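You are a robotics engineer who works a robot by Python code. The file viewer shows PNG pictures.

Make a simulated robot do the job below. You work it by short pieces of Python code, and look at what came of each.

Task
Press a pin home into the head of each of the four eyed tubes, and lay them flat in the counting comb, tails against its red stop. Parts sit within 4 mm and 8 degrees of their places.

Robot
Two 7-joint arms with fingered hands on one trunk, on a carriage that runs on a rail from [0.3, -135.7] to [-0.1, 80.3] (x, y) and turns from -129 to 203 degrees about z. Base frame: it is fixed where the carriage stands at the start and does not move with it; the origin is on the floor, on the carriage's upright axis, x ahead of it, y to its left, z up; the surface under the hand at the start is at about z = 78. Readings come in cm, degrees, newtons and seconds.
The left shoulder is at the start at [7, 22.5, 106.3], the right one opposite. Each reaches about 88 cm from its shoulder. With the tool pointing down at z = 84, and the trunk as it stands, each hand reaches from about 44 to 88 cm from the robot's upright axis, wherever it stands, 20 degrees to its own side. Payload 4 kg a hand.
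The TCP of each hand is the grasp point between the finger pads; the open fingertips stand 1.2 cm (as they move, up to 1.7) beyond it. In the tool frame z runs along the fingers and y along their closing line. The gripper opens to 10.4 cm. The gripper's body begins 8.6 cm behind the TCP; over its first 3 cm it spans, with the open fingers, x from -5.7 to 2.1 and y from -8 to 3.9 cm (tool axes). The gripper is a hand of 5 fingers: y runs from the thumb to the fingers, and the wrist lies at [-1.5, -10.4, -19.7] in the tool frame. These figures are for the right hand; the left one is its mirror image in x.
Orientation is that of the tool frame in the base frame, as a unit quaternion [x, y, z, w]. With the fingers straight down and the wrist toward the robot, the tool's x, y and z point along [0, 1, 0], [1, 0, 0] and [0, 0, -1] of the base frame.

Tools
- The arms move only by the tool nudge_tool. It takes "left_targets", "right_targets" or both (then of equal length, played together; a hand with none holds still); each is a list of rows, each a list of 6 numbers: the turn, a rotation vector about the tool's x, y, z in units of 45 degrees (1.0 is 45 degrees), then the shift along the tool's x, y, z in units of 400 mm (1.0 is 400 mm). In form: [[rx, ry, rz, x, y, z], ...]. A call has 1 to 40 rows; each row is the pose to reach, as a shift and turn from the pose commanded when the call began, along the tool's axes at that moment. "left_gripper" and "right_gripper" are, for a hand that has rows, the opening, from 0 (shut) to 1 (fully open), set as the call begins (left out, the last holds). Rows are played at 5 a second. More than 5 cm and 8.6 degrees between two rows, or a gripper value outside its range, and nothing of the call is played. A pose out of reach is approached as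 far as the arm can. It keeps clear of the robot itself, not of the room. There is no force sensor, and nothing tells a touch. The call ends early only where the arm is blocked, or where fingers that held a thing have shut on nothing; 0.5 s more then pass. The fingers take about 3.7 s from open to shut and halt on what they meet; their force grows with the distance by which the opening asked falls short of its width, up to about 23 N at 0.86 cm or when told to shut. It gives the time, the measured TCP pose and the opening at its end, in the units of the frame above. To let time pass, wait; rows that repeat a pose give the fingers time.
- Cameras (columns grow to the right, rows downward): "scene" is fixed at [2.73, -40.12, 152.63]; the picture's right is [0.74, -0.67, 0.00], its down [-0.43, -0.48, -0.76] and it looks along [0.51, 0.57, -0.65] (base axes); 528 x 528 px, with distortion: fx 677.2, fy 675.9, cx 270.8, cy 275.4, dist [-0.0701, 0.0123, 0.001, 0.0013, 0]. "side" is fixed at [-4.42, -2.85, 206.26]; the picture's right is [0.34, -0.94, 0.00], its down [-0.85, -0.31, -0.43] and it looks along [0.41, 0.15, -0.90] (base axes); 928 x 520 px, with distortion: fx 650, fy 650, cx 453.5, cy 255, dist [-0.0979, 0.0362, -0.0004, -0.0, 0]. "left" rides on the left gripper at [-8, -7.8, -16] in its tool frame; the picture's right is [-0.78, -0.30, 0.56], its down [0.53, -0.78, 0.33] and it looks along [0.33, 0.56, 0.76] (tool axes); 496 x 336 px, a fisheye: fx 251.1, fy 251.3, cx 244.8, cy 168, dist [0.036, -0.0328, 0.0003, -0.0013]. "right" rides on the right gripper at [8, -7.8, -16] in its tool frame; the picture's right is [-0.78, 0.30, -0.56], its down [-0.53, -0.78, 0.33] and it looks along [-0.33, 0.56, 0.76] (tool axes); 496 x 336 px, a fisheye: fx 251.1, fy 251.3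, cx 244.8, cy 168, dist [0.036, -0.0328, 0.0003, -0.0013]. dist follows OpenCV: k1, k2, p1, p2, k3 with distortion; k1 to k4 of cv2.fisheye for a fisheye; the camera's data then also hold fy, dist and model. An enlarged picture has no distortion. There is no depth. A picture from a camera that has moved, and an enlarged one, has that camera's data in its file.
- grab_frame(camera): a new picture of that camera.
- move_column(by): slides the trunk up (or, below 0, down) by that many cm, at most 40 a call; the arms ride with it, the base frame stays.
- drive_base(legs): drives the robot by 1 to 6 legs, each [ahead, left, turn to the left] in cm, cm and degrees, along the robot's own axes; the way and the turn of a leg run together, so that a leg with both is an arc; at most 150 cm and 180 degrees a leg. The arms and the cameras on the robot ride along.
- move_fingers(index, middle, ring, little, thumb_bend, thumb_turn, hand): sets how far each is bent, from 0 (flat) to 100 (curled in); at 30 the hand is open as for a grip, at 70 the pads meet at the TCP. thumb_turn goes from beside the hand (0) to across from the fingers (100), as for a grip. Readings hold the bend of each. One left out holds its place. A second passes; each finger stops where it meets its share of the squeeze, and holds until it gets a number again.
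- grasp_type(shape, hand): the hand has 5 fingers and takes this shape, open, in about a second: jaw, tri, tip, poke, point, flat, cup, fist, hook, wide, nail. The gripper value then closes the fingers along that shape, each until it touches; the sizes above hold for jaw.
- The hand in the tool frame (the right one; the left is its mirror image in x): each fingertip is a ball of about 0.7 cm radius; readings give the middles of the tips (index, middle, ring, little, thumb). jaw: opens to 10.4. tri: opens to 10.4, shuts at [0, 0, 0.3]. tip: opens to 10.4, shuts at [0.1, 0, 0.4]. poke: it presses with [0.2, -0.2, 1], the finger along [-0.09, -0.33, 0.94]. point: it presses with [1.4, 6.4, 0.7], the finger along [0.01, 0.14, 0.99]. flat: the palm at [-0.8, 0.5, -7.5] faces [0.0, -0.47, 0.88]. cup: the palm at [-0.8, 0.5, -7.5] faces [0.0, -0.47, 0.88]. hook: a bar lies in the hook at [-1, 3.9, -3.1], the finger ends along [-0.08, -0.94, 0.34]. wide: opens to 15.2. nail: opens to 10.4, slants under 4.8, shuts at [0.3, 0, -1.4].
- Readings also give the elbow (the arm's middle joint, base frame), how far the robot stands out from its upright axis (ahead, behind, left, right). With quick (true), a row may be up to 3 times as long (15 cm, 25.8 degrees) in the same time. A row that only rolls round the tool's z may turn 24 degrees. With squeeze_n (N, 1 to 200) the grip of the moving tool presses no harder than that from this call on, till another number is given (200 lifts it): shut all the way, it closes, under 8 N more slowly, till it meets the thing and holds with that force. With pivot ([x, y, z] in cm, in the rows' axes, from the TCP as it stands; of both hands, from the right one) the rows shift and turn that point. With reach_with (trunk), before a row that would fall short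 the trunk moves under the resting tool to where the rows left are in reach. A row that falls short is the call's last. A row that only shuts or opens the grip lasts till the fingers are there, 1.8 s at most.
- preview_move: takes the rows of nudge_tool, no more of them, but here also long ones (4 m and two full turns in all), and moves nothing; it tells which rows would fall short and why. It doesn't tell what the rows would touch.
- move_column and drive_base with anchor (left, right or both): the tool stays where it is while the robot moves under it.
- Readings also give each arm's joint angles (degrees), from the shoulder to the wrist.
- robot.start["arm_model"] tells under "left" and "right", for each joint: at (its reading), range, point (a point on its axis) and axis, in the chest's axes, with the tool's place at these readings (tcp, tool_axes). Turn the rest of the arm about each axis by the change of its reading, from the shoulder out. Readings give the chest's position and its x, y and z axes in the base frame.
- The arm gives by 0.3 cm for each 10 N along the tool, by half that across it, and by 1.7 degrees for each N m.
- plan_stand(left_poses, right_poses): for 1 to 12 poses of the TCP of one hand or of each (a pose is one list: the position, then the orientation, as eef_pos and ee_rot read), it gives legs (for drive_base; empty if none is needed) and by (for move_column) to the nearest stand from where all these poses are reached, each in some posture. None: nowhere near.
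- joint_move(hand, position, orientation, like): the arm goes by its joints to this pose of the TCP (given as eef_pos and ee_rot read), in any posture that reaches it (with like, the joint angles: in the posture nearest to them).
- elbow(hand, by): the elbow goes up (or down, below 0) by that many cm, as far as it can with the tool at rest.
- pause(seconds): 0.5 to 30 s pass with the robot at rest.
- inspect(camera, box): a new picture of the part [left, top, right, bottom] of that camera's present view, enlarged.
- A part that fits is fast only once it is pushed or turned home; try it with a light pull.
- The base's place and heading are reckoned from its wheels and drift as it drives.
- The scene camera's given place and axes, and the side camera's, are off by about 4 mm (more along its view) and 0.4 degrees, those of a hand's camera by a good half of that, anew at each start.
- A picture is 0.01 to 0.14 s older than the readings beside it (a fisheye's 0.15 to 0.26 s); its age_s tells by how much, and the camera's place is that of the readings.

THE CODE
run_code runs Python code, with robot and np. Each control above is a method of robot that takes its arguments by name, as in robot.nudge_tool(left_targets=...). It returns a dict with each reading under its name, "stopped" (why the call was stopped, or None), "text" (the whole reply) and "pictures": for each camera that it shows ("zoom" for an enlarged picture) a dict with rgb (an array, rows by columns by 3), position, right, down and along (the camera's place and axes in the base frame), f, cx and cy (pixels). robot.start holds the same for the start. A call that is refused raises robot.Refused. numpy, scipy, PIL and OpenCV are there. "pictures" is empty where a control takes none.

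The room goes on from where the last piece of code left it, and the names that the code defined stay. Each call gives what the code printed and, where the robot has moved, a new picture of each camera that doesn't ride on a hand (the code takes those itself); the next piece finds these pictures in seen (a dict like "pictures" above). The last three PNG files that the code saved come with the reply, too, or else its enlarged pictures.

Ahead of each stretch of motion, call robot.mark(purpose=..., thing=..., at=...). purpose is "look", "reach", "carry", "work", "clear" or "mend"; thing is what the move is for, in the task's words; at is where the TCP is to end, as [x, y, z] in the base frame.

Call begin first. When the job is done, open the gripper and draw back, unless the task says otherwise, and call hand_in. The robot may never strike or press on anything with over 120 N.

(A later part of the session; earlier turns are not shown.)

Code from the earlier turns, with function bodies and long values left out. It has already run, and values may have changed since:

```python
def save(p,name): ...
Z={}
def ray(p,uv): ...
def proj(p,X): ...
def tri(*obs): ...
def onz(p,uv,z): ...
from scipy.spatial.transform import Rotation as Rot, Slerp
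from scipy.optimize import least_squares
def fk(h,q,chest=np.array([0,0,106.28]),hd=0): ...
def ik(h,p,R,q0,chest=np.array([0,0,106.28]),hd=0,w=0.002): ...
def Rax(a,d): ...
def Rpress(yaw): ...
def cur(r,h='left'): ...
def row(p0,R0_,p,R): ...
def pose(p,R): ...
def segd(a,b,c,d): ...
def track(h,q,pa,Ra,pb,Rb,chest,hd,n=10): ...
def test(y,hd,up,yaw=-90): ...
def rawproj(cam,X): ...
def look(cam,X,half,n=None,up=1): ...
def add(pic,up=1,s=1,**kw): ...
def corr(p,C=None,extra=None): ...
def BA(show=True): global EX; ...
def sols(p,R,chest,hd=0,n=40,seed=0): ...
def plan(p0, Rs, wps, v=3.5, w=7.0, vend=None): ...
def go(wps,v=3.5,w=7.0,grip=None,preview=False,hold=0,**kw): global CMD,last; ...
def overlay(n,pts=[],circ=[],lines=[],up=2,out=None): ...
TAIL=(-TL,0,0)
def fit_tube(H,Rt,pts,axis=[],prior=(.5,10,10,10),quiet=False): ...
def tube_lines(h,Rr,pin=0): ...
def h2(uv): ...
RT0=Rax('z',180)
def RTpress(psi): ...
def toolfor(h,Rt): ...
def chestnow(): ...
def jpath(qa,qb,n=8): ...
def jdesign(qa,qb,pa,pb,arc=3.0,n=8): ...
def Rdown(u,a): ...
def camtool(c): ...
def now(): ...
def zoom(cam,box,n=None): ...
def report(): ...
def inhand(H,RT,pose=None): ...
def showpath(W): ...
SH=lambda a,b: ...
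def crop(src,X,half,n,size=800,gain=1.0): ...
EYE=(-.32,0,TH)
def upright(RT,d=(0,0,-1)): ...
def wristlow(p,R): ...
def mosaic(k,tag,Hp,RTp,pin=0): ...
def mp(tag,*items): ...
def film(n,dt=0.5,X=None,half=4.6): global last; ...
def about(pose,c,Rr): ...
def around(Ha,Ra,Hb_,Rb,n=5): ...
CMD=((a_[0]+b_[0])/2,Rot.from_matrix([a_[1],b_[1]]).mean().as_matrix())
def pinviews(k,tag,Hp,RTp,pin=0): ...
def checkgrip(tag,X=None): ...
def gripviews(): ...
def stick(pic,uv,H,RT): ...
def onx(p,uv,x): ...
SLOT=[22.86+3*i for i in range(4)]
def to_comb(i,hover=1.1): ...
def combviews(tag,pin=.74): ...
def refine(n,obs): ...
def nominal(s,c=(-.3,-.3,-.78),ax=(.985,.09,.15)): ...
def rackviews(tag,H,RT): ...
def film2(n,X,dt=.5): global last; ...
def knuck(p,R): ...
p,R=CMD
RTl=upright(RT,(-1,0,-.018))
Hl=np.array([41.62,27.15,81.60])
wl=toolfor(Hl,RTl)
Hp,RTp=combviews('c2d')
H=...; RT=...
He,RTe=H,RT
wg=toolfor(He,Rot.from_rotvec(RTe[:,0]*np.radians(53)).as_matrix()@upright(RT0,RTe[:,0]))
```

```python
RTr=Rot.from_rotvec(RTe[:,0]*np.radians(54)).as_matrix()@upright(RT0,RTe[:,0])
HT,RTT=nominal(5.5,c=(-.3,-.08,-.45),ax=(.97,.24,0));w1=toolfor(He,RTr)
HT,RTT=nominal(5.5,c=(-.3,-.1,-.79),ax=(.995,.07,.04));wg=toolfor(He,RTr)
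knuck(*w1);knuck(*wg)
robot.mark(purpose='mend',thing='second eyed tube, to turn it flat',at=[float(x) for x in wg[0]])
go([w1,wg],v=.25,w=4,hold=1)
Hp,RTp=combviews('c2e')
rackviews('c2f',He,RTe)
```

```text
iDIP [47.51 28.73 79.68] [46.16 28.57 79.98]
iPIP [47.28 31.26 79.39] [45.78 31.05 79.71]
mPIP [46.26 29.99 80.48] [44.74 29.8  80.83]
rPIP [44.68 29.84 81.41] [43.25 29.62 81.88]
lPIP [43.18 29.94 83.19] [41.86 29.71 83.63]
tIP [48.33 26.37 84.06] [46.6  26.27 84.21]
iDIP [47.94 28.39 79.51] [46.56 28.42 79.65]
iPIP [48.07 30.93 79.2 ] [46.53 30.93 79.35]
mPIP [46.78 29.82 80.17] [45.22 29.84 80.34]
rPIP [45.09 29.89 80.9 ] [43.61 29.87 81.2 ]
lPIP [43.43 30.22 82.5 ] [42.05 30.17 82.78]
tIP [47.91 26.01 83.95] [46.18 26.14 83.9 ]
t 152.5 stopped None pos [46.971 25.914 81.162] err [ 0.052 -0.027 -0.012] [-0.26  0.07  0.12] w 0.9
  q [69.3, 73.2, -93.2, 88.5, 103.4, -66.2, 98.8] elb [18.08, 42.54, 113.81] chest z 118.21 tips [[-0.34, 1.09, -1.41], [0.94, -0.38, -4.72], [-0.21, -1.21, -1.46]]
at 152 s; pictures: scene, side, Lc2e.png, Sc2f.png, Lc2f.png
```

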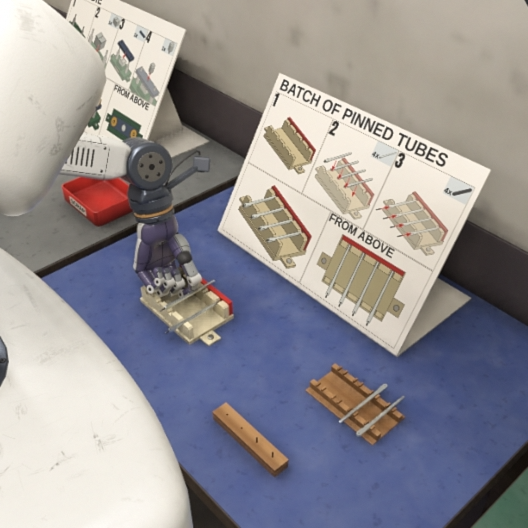

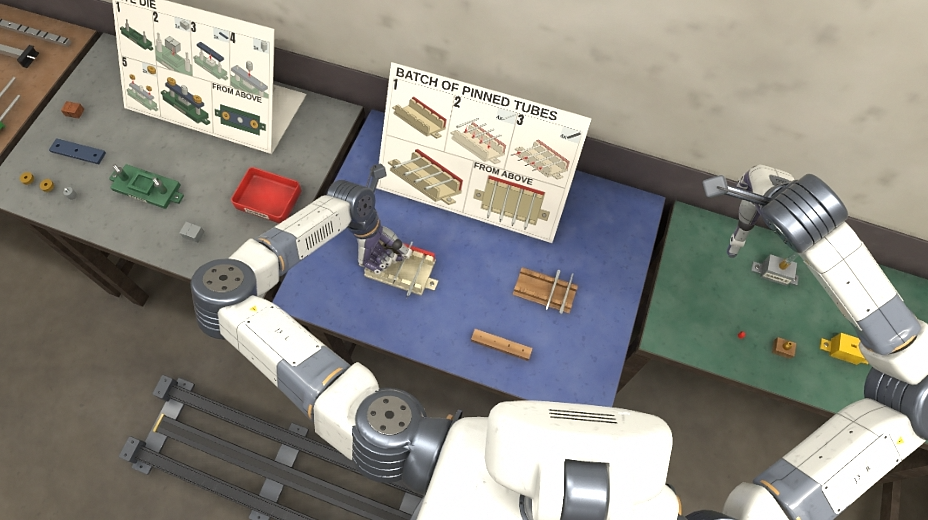

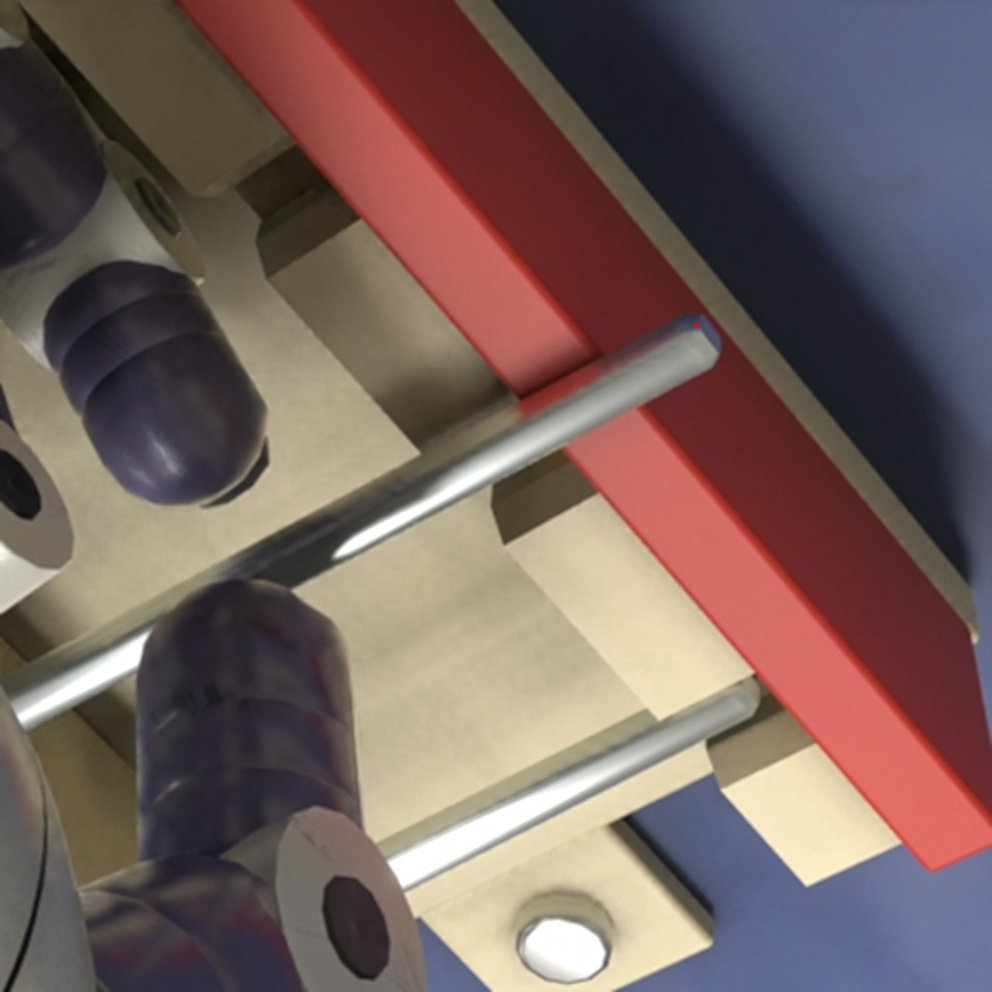

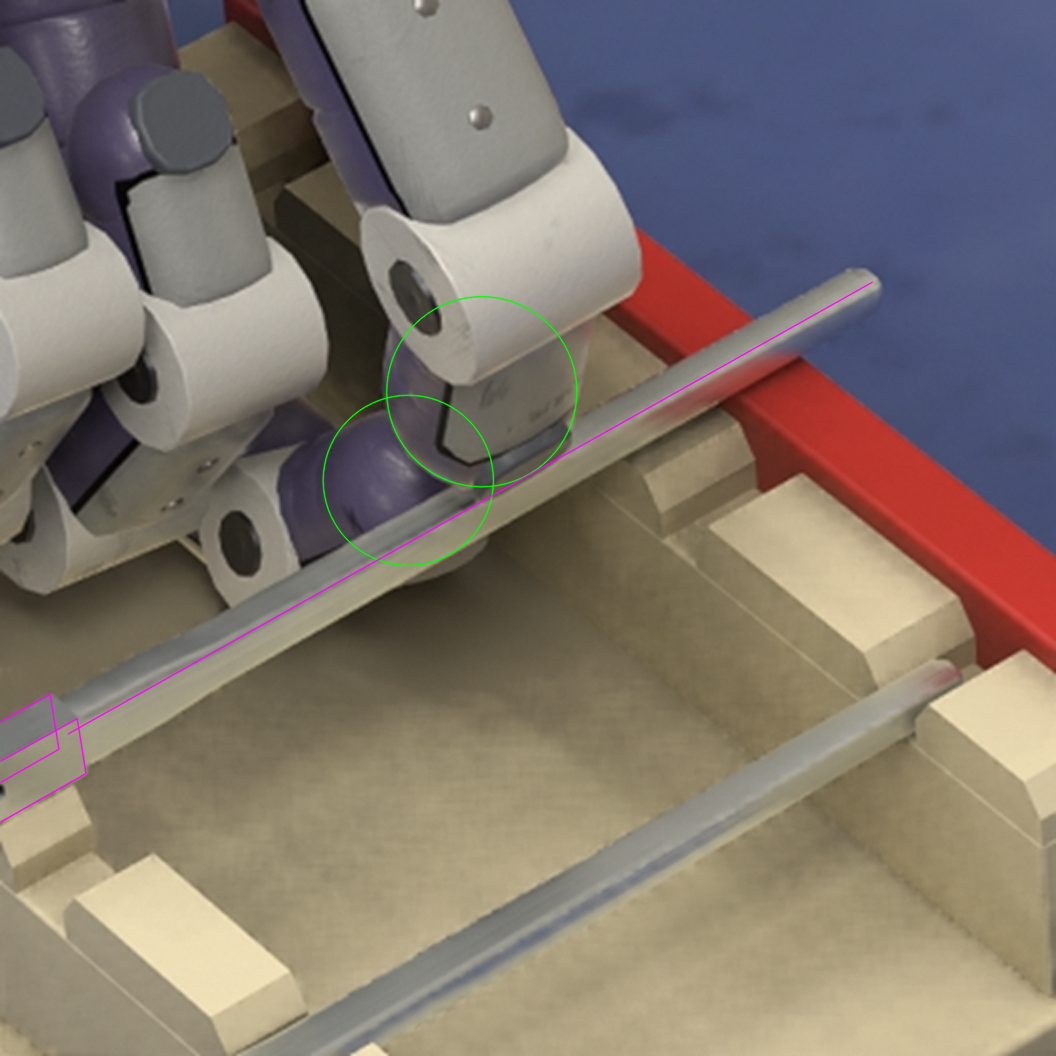

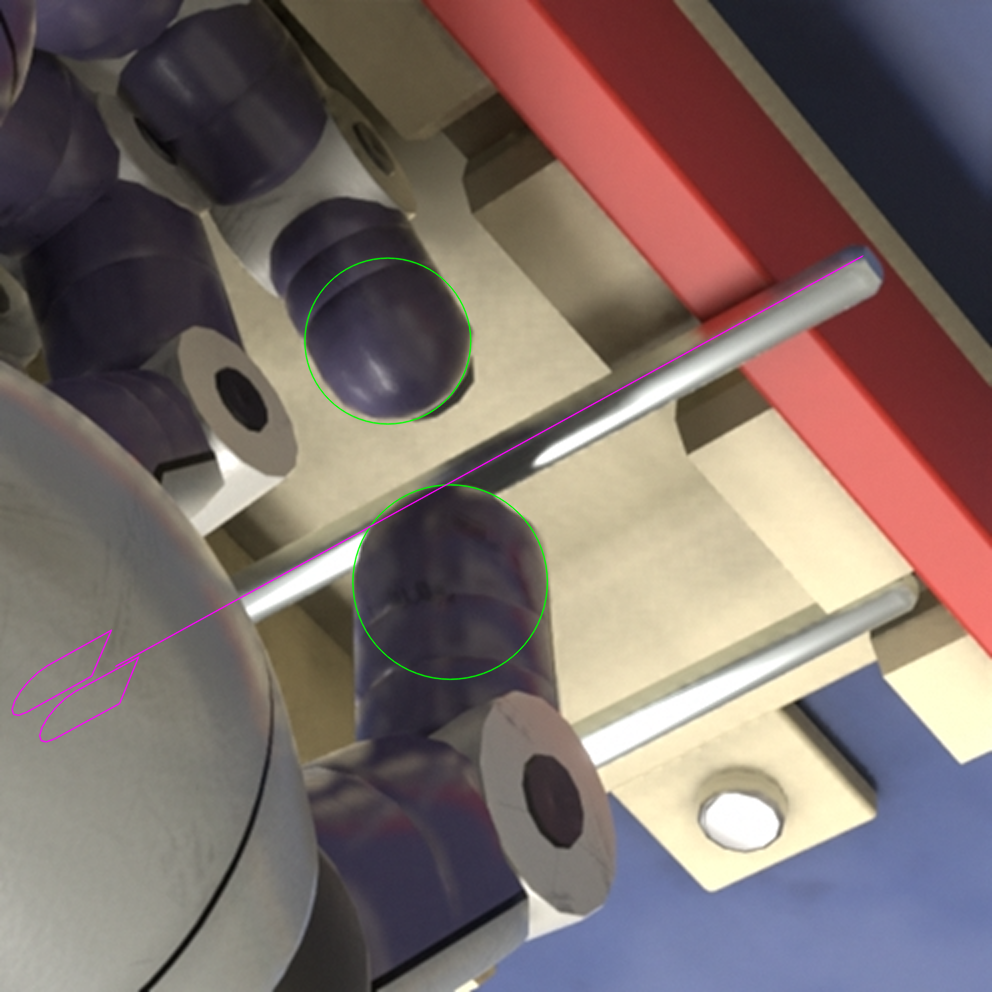

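```python
go([(CMD[0]+[0,0,.12],CMD[1])],grip=0.0,squeeze_n=5,hold=3)
look('scene',He+[4,0,0],5.3,'Sc2g0',2)
go([(CMD[0]+[0,0,.4],CMD[1])],v=.3,hold=1)
HT,RTT=nominal(5.5,c=(-.3,-.33,-.7),ax=(.995,.09,.06))
Hp,RTp=combviews('c2g')
save(Z['Sc2g0'],'Sc2g0.png');overlay('Dc2g',pts=[Hp+RTp@EYE,Hp+RTp@TAIL],out='Dc2g');overlay('Sc2g',pts=[Hp+RTp@EYE,Hp+RTp@TAIL],out='Sc2g')
```

```text
t 153.9 stopped None pos [46.968 25.936 81.329] err [ 0.049 -0.005  0.034] [-0.2   0.16  0.2 ] w 0.0
  q [69.4, 73.4, -93.1, 88.7, 103.4, -66.3, 99.0] elb [17.96, 42.72, 113.97] chest z 118.22 tips [[-0.41, 0.37, -1.42], [0.79, -0.37, -4.91], [-0.28, -0.83, -1.5]]
t 155.0 stopped None pos [46.863 25.911 81.647] err [-0.057 -0.03  -0.047] [-0.16  0.13  0.32] w 0.0
  q [69.6, 73.8, -92.9, 89.3, 103.3, -66.8, 99.4] elb [17.67, 42.42, 114.2] chest z 118.21 tips [[-0.45, 0.29, -1.38], [0.75, -0.28, -5.68], [-0.2, -0.82, -1.46]]
at 155 s; pictures: scene, side, Sc2g0.png, Dc2g.png, Sc2g.png
```

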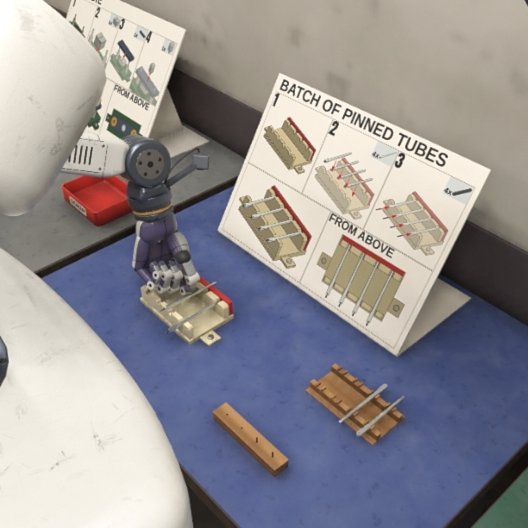

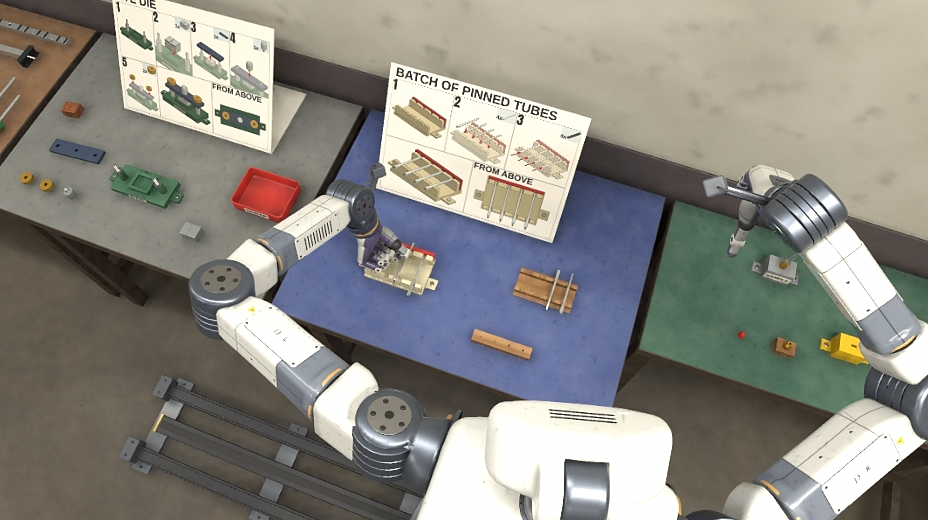

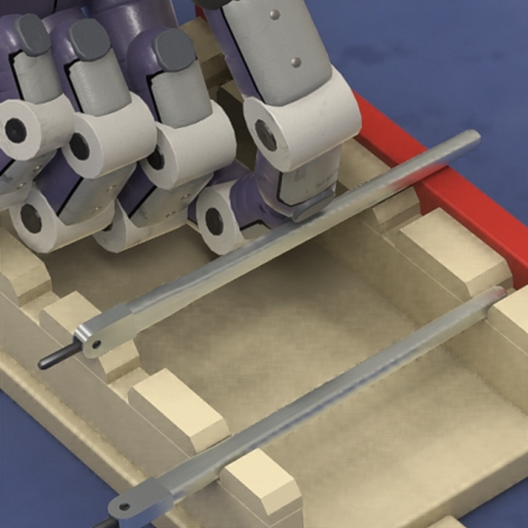

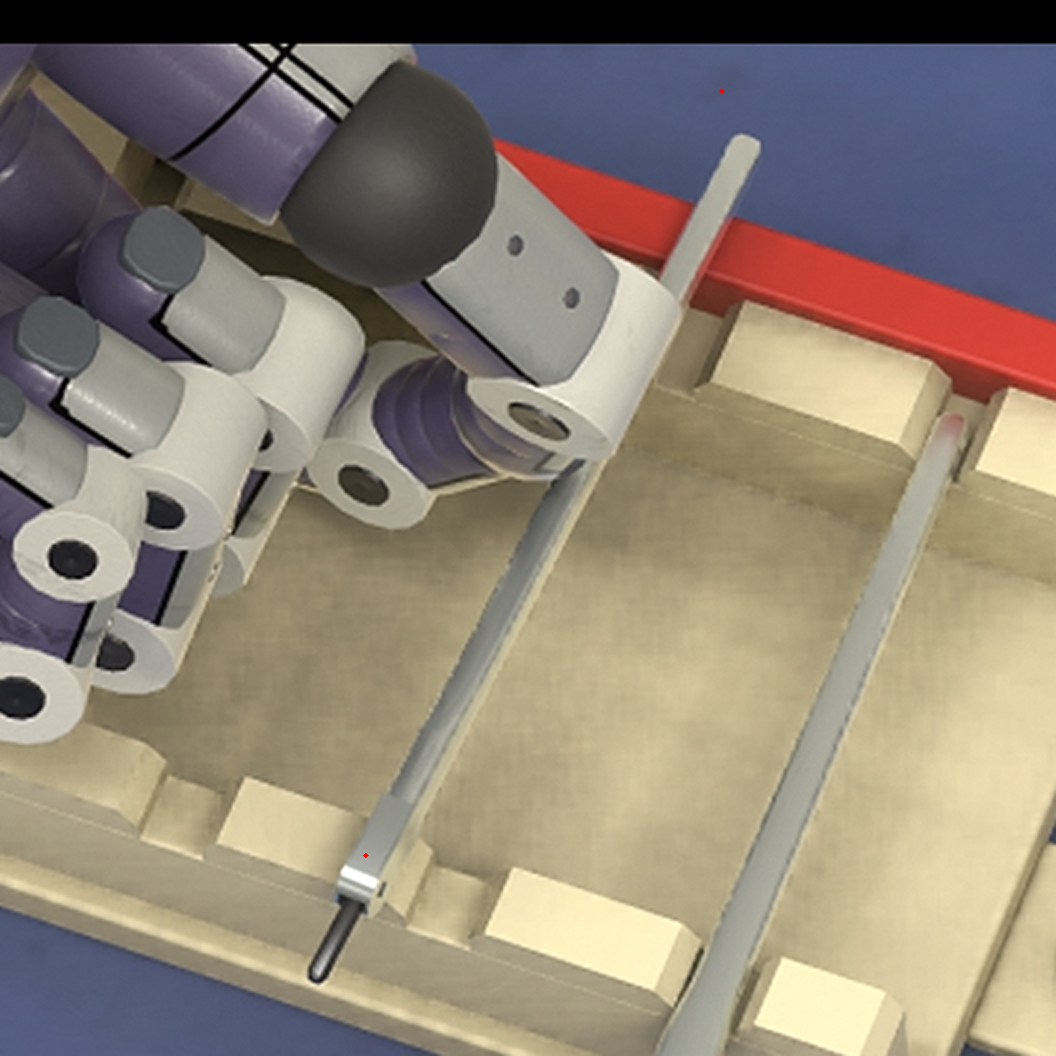

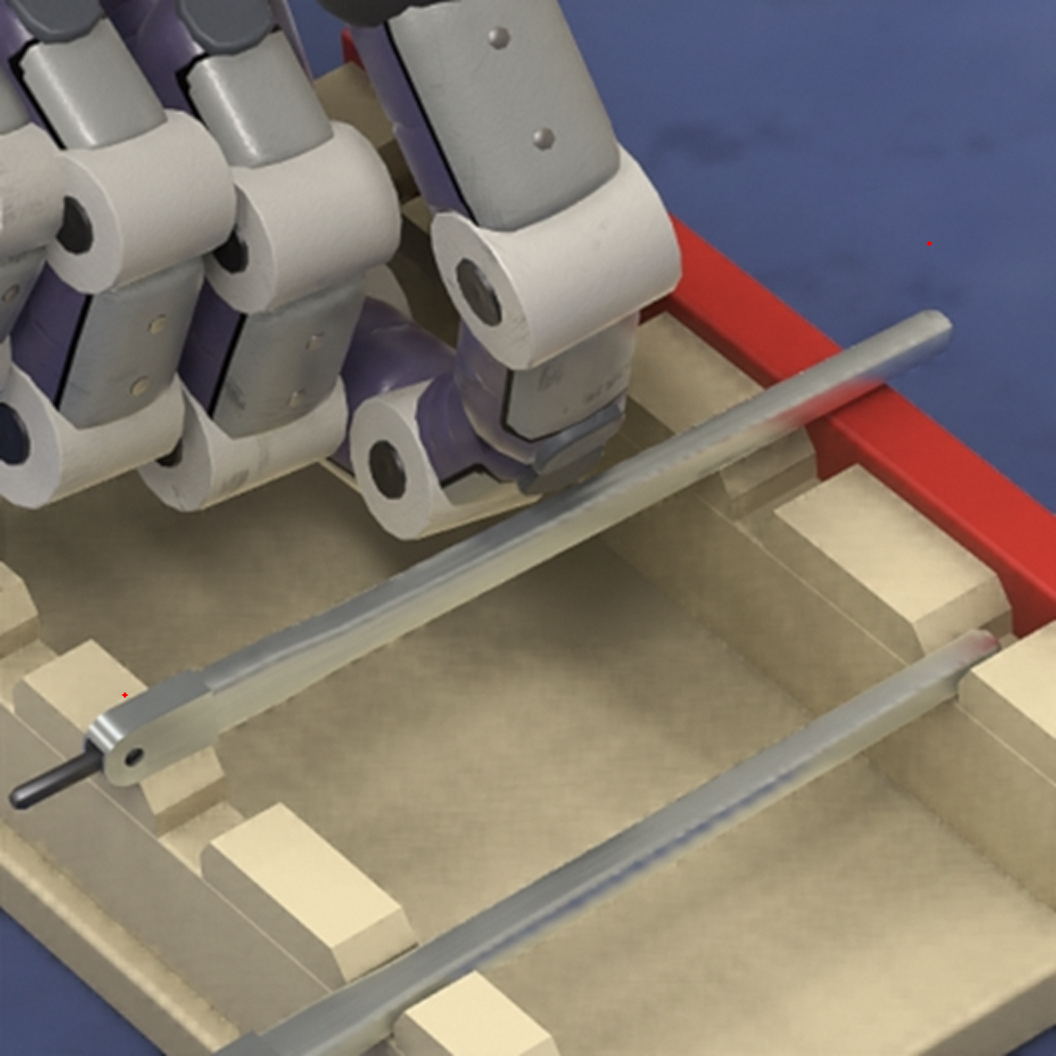

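```python
H,RT=fit_tube(He,RTe,[(EYE,'Sc2g',h2((134,757)),.7),(EYE,'Dc2g',h2((382,890)),1),((.78,0,0),'Dc2g',h2((317,974)),1.2),((.78,0,0),'Sc2g',h2((16,801)),1.2),(TAIL,'Dc2g',h2((748,142)),1.5),(TAIL,'Sc2g',h2((944,322)),1.2),(SH(-1,-1),'Sc2g',h2((193,670)),1),(SH(1,1),'Sc2g',h2((221,738)),1)],prior=(.3,2,1,4))
He,RTe=H,RT
_=inhand(H,RT)
def rolled(phi): return Rot.from_rotvec(RTe[:,0]*np.radians(phi)).as_matrix()@upright(RT0,RTe[:,0])
W=[]
for phi,s,c,ax in [(46,5.5,(-.3,0,.2),(.995,.07,.05)),(25,5.0,(-.3,0.1,.2),(.99,.08,.1)),(6,4.0,(-.3,0.1,-.1),(.985,.09,.14)),(0,3.8,(-.3,.25,-1.3),(.985,.09,.15))]:
    HT,RTT=nominal(s,c=c,ax=ax);W.append(toolfor(He,rolled(phi)));print(phi);knuck(*W[-1])
go(W,v=.5,w=6,preview=True)
```

```text
res [ 0.4  0.3 -0.   0.3  0.5  0.1  2.3 -1.1 -0.3 -1.2  0.3  0.4 -2.1 -0.7 -1.   1.1] sd [0.01 0.02 0.03 1.79 0.19 0.24]
mouth [41.705 26.615 81.542] axis [-0.997  0.068 -0.025] top [-0.068 -0.998  0.   ] tail [51.3   25.962 81.78 ]
in hand: mouth [ 5.207  0.705 -0.237] axis [0.995 0.095 0.002] top [ 0.055 -0.584  0.81 ] at x=0 [ 0.     0.206 -0.245]
46
iDIP [48.05 28.91 80.52] [46.67 28.99 80.67]
iPIP [48.31 31.45 80.56] [46.77 31.5  80.71]
mPIP [46.96 30.28 81.37] [45.4  30.35 81.55]
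rPIP [45.28 30.33 82.12] [43.8  30.35 82.42]
lPIP [43.63 30.52 83.75] [42.25 30.5  84.04]
tIP [47.9  25.92 84.57] [46.18 26.14 84.56]
25
iDIP [47.59 28.85 81.51] [46.21 28.87 81.72]
iPIP [47.89 31.17 82.44] [46.35 31.17 82.65]
mPIP [46.54 29.79 82.82] [44.98 29.81 83.05]
rPIP [44.87 29.6  83.58] [43.39 29.51 83.9 ]
lPIP [43.26 29.22 85.22] [41.89 29.11 85.51]
tIP [47.47 24.55 84.22] [45.75 24.78 84.33]
6
iDIP [46.55 28.58 81.98] [45.18 28.53 82.21]
iPIP [46.87 30.45 83.6 ] [45.33 30.37 83.82]
mPIP [45.53 29.01 83.53] [43.98 28.93 83.78]
rPIP [43.88 28.57 84.22] [42.41 28.37 84.53]
lPIP [42.3  27.68 85.68] [40.93 27.47 85.94]
tIP [46.51 23.59 83.15] [44.79 23.76 83.35]
0
iDIP [46.2  28.32 81.01] [44.83 28.24 81.23]
iPIP [46.52 30.   82.82] [44.99 29.9  83.03]
mPIP [45.18 28.57 82.6 ] [43.63 28.47 82.85]
rPIP [43.54 28.07 83.24] [42.07 27.84 83.53]
lPIP [41.96 27.03 84.61] [40.6  26.79 84.85]
tIP [46.17 23.22 81.65] [44.46 23.37 81.88]
13 every row is in reach
left fingertips at the last pose, as now bent (base frame): [[45.7, 26.4, 81.7], [44.9, 25.8, 86.1], [43.4, 25.6, 87.0], [42.2, 25.4, 87.7], [45.4, 25.3, 81.8]]
at 155 s; pictures: scene, side
```

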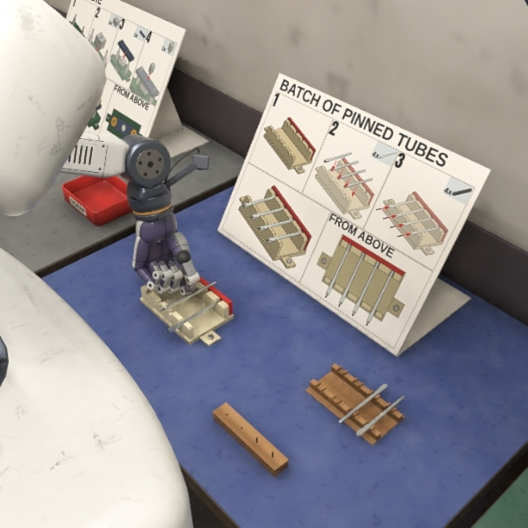

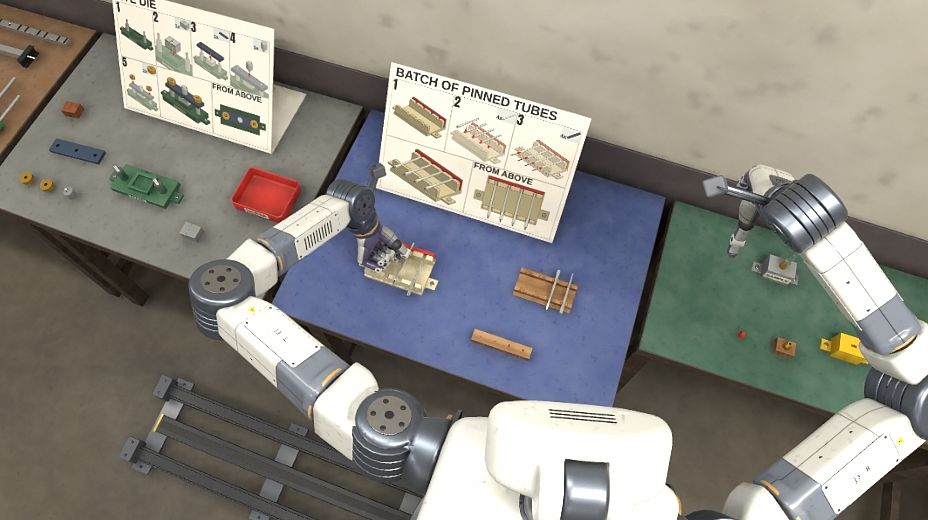

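```python
robot.mark(purpose='mend',thing='second eyed tube, to turn it flat',at=[float(x) for x in W[-1][0]])
go(W,v=.5,w=6,grip=0.135,hold=2)
rackviews('c2h',He,RTe)
```

```text
t 158.2 stopped None pos [44.889 26.122 80.438] err [-0.15   0.027  0.054] [-0.09  0.03  0.02] w 1.48
  q [78.8, 56.2, -107.6, 104.9, 60.0, -99.9, 143.5] elb [27.27, 37.62, 113.97] chest z 118.16 tips [[-0.27, 1.46, -1.34], [0.88, -0.41, -4.83], [-0.2, -1.48, -1.47]]
at 158 s; pictures: scene, side, Sc2h.png, Lc2h.png
```

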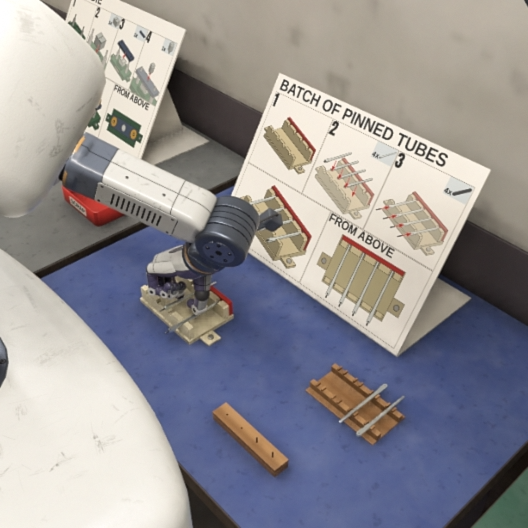

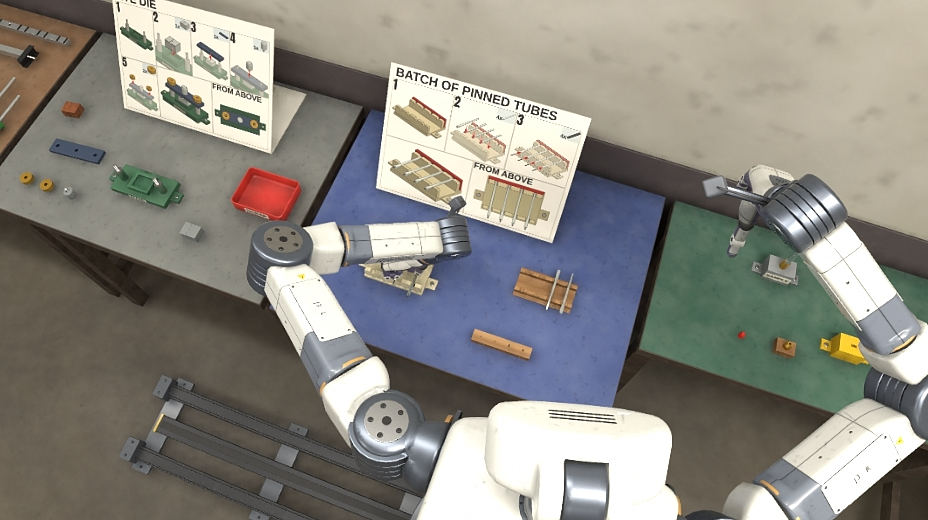

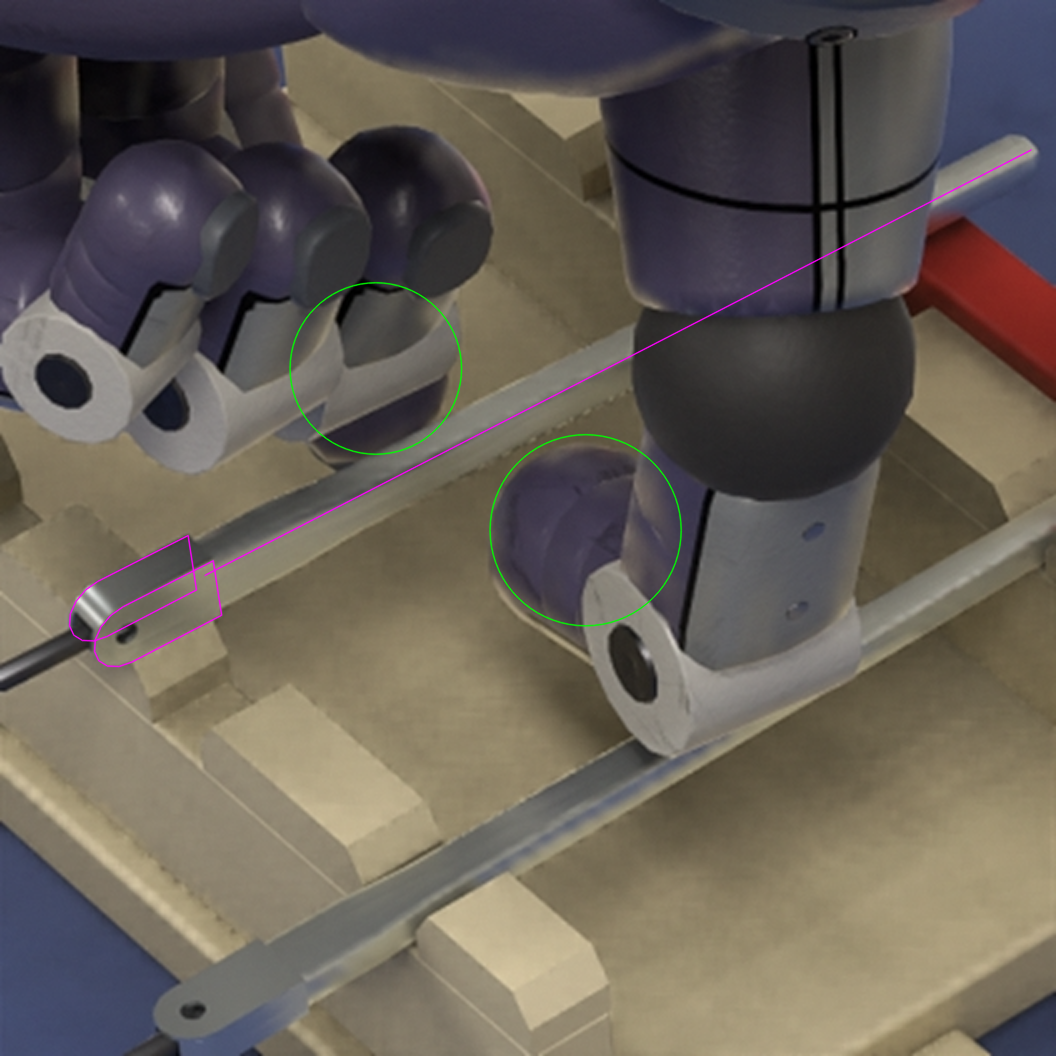

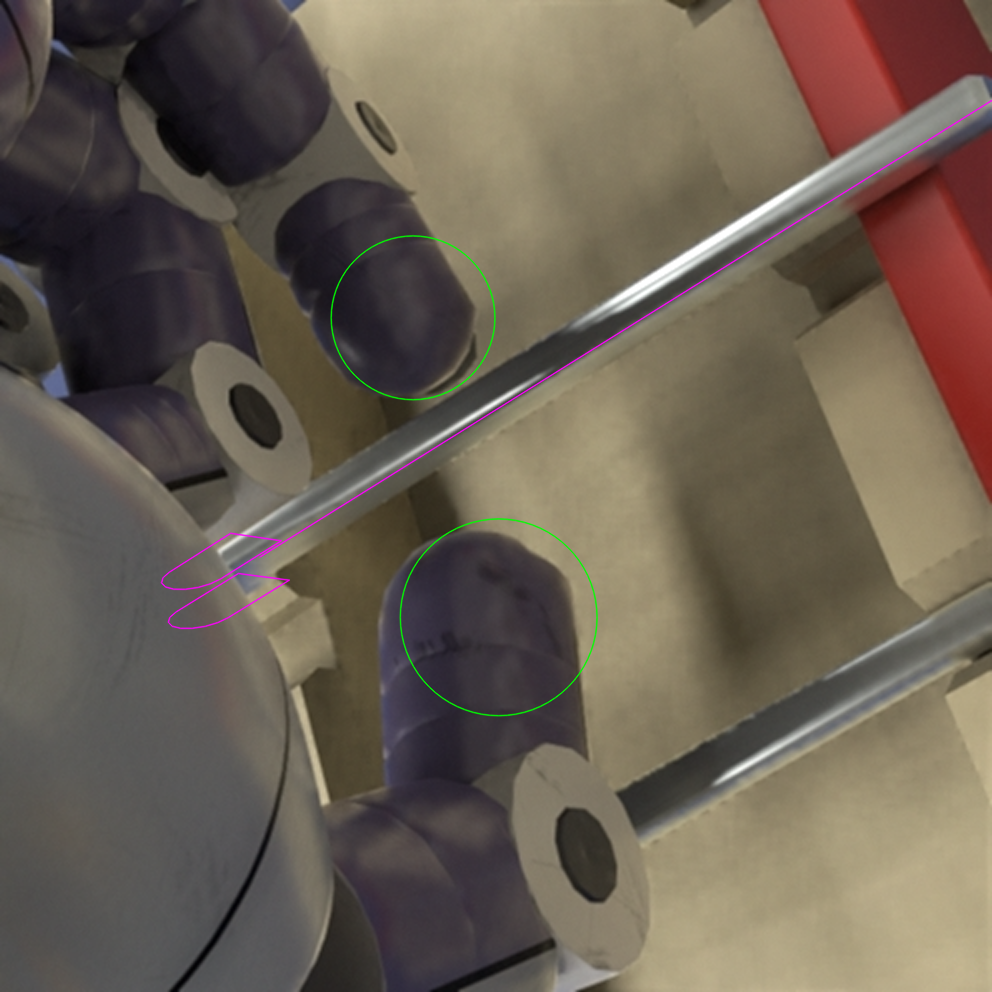

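```python
go([(CMD[0]+[0,-.5,0],CMD[1])],v=.1,hold=1)
rackviews('c2i',He,RTe);look('scene',[42.2,26,81.2],1.6,'Tc2i',2)
```

```text
t 160.0 stopped None pos [45.046 25.455 80.386] err [ 0.007 -0.14   0.002] [-0.22 -0.05 -0.03] w 1.48
  q [78.7, 55.6, -107.3, 104.9, 60.3, -100.3, 144.0] elb [27.15, 37.62, 113.27] chest z 118.16 tips [[-0.27, 1.46, -1.34], [0.88, -0.41, -4.83], [-0.2, -1.48, -1.47]]
at 160 s; pictures: scene, side, Sc2i.png, Lc2i.png, Tc2i.png
```

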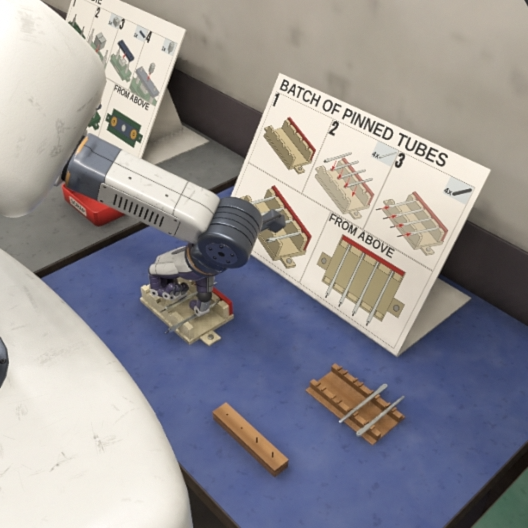

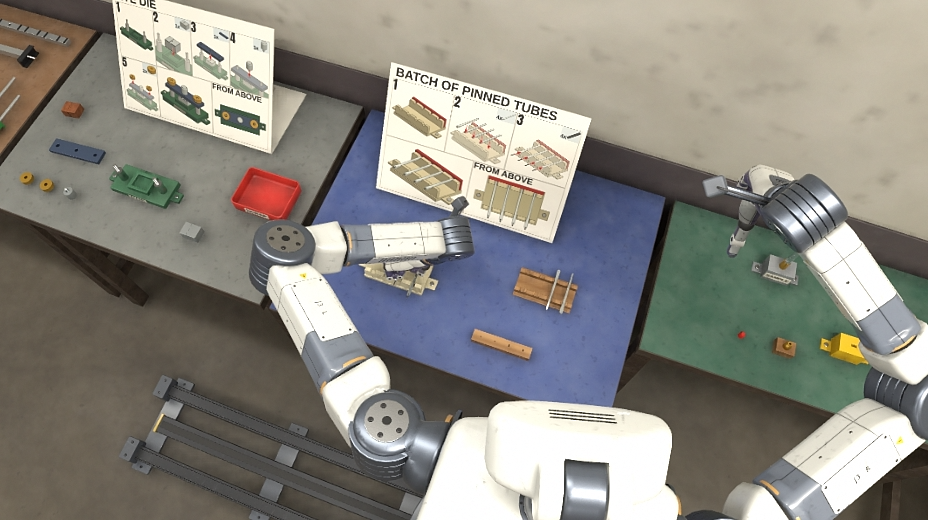

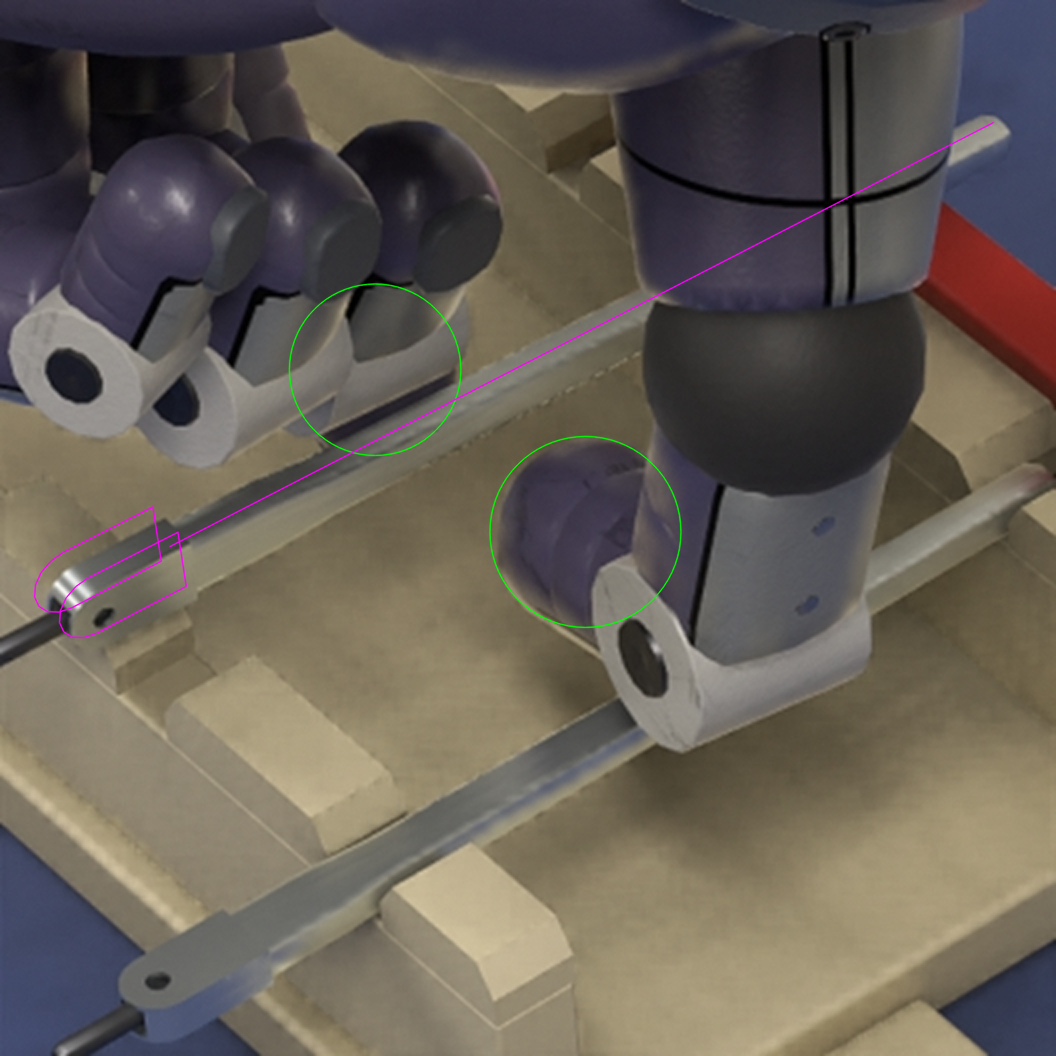

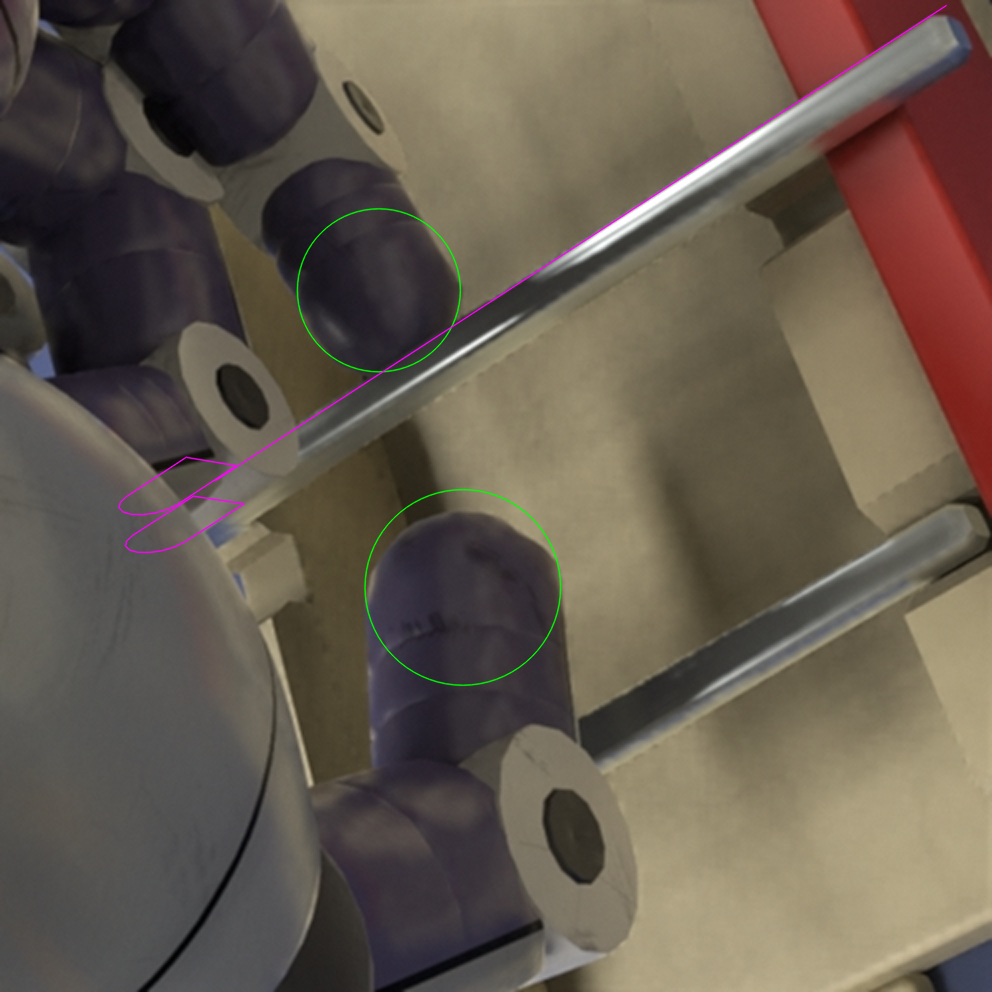

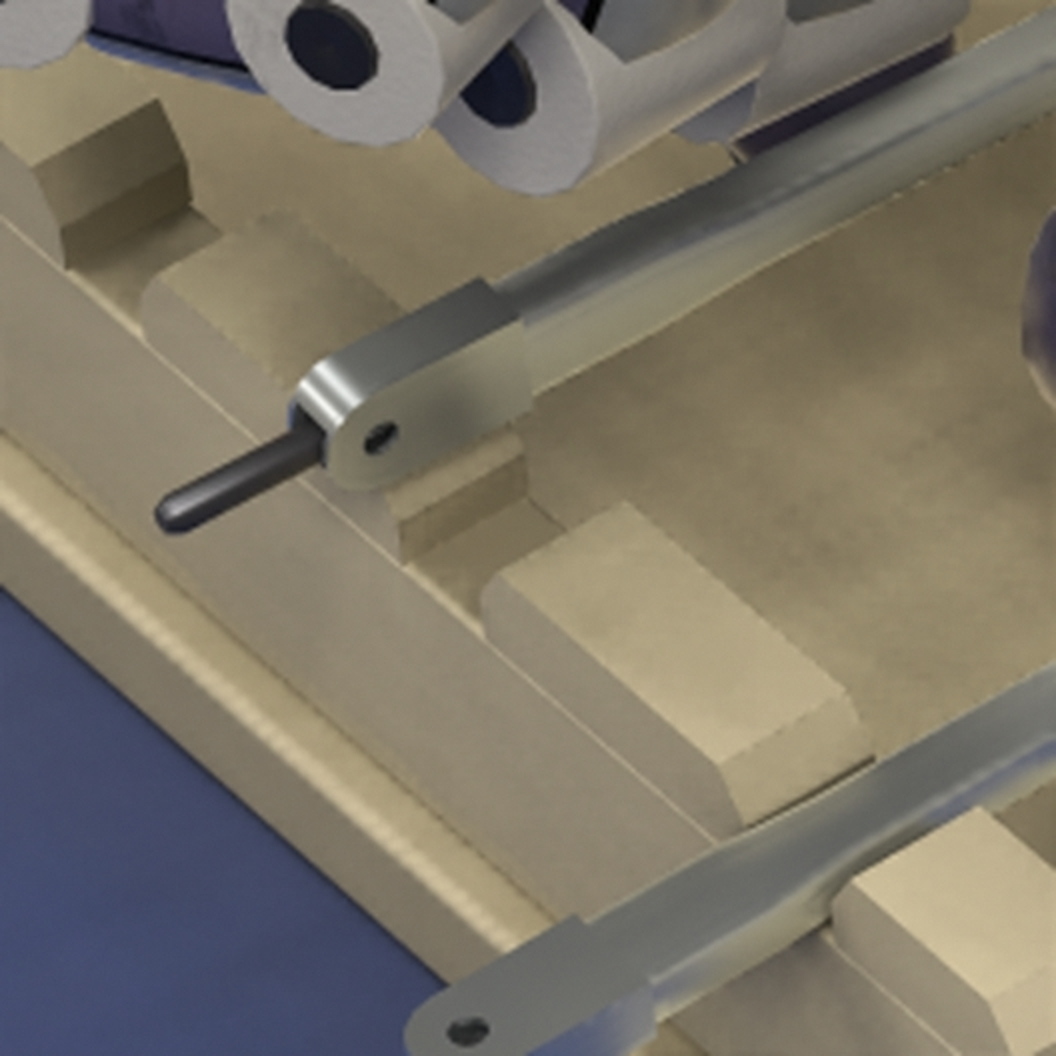

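```python
go([(CMD[0]+[0,-.16,0.03],CMD[1])],v=.09,hold=1)
rackviews('c2j',He,RTe);look('scene',[42.2,26,81.2],1.6,'Tc2j',2)
```

```text
t 160.7 stopped None pos [45.059 25.46  80.413] err [ 0.02   0.025 -0.001] [-0.22 -0.02 -0.05] w 1.48
  q [78.7, 55.4, -107.2, 104.9, 60.4, -100.4, 144.2] elb [27.31, 37.29, 113.43] chest z 118.16 tips [[-0.27, 1.46, -1.34], [0.88, -0.41, -4.83], [-0.2, -1.48, -1.47]]
at 161 s; pictures: scene, side, Sc2j.png, Lc2j.png, Tc2j.png
```

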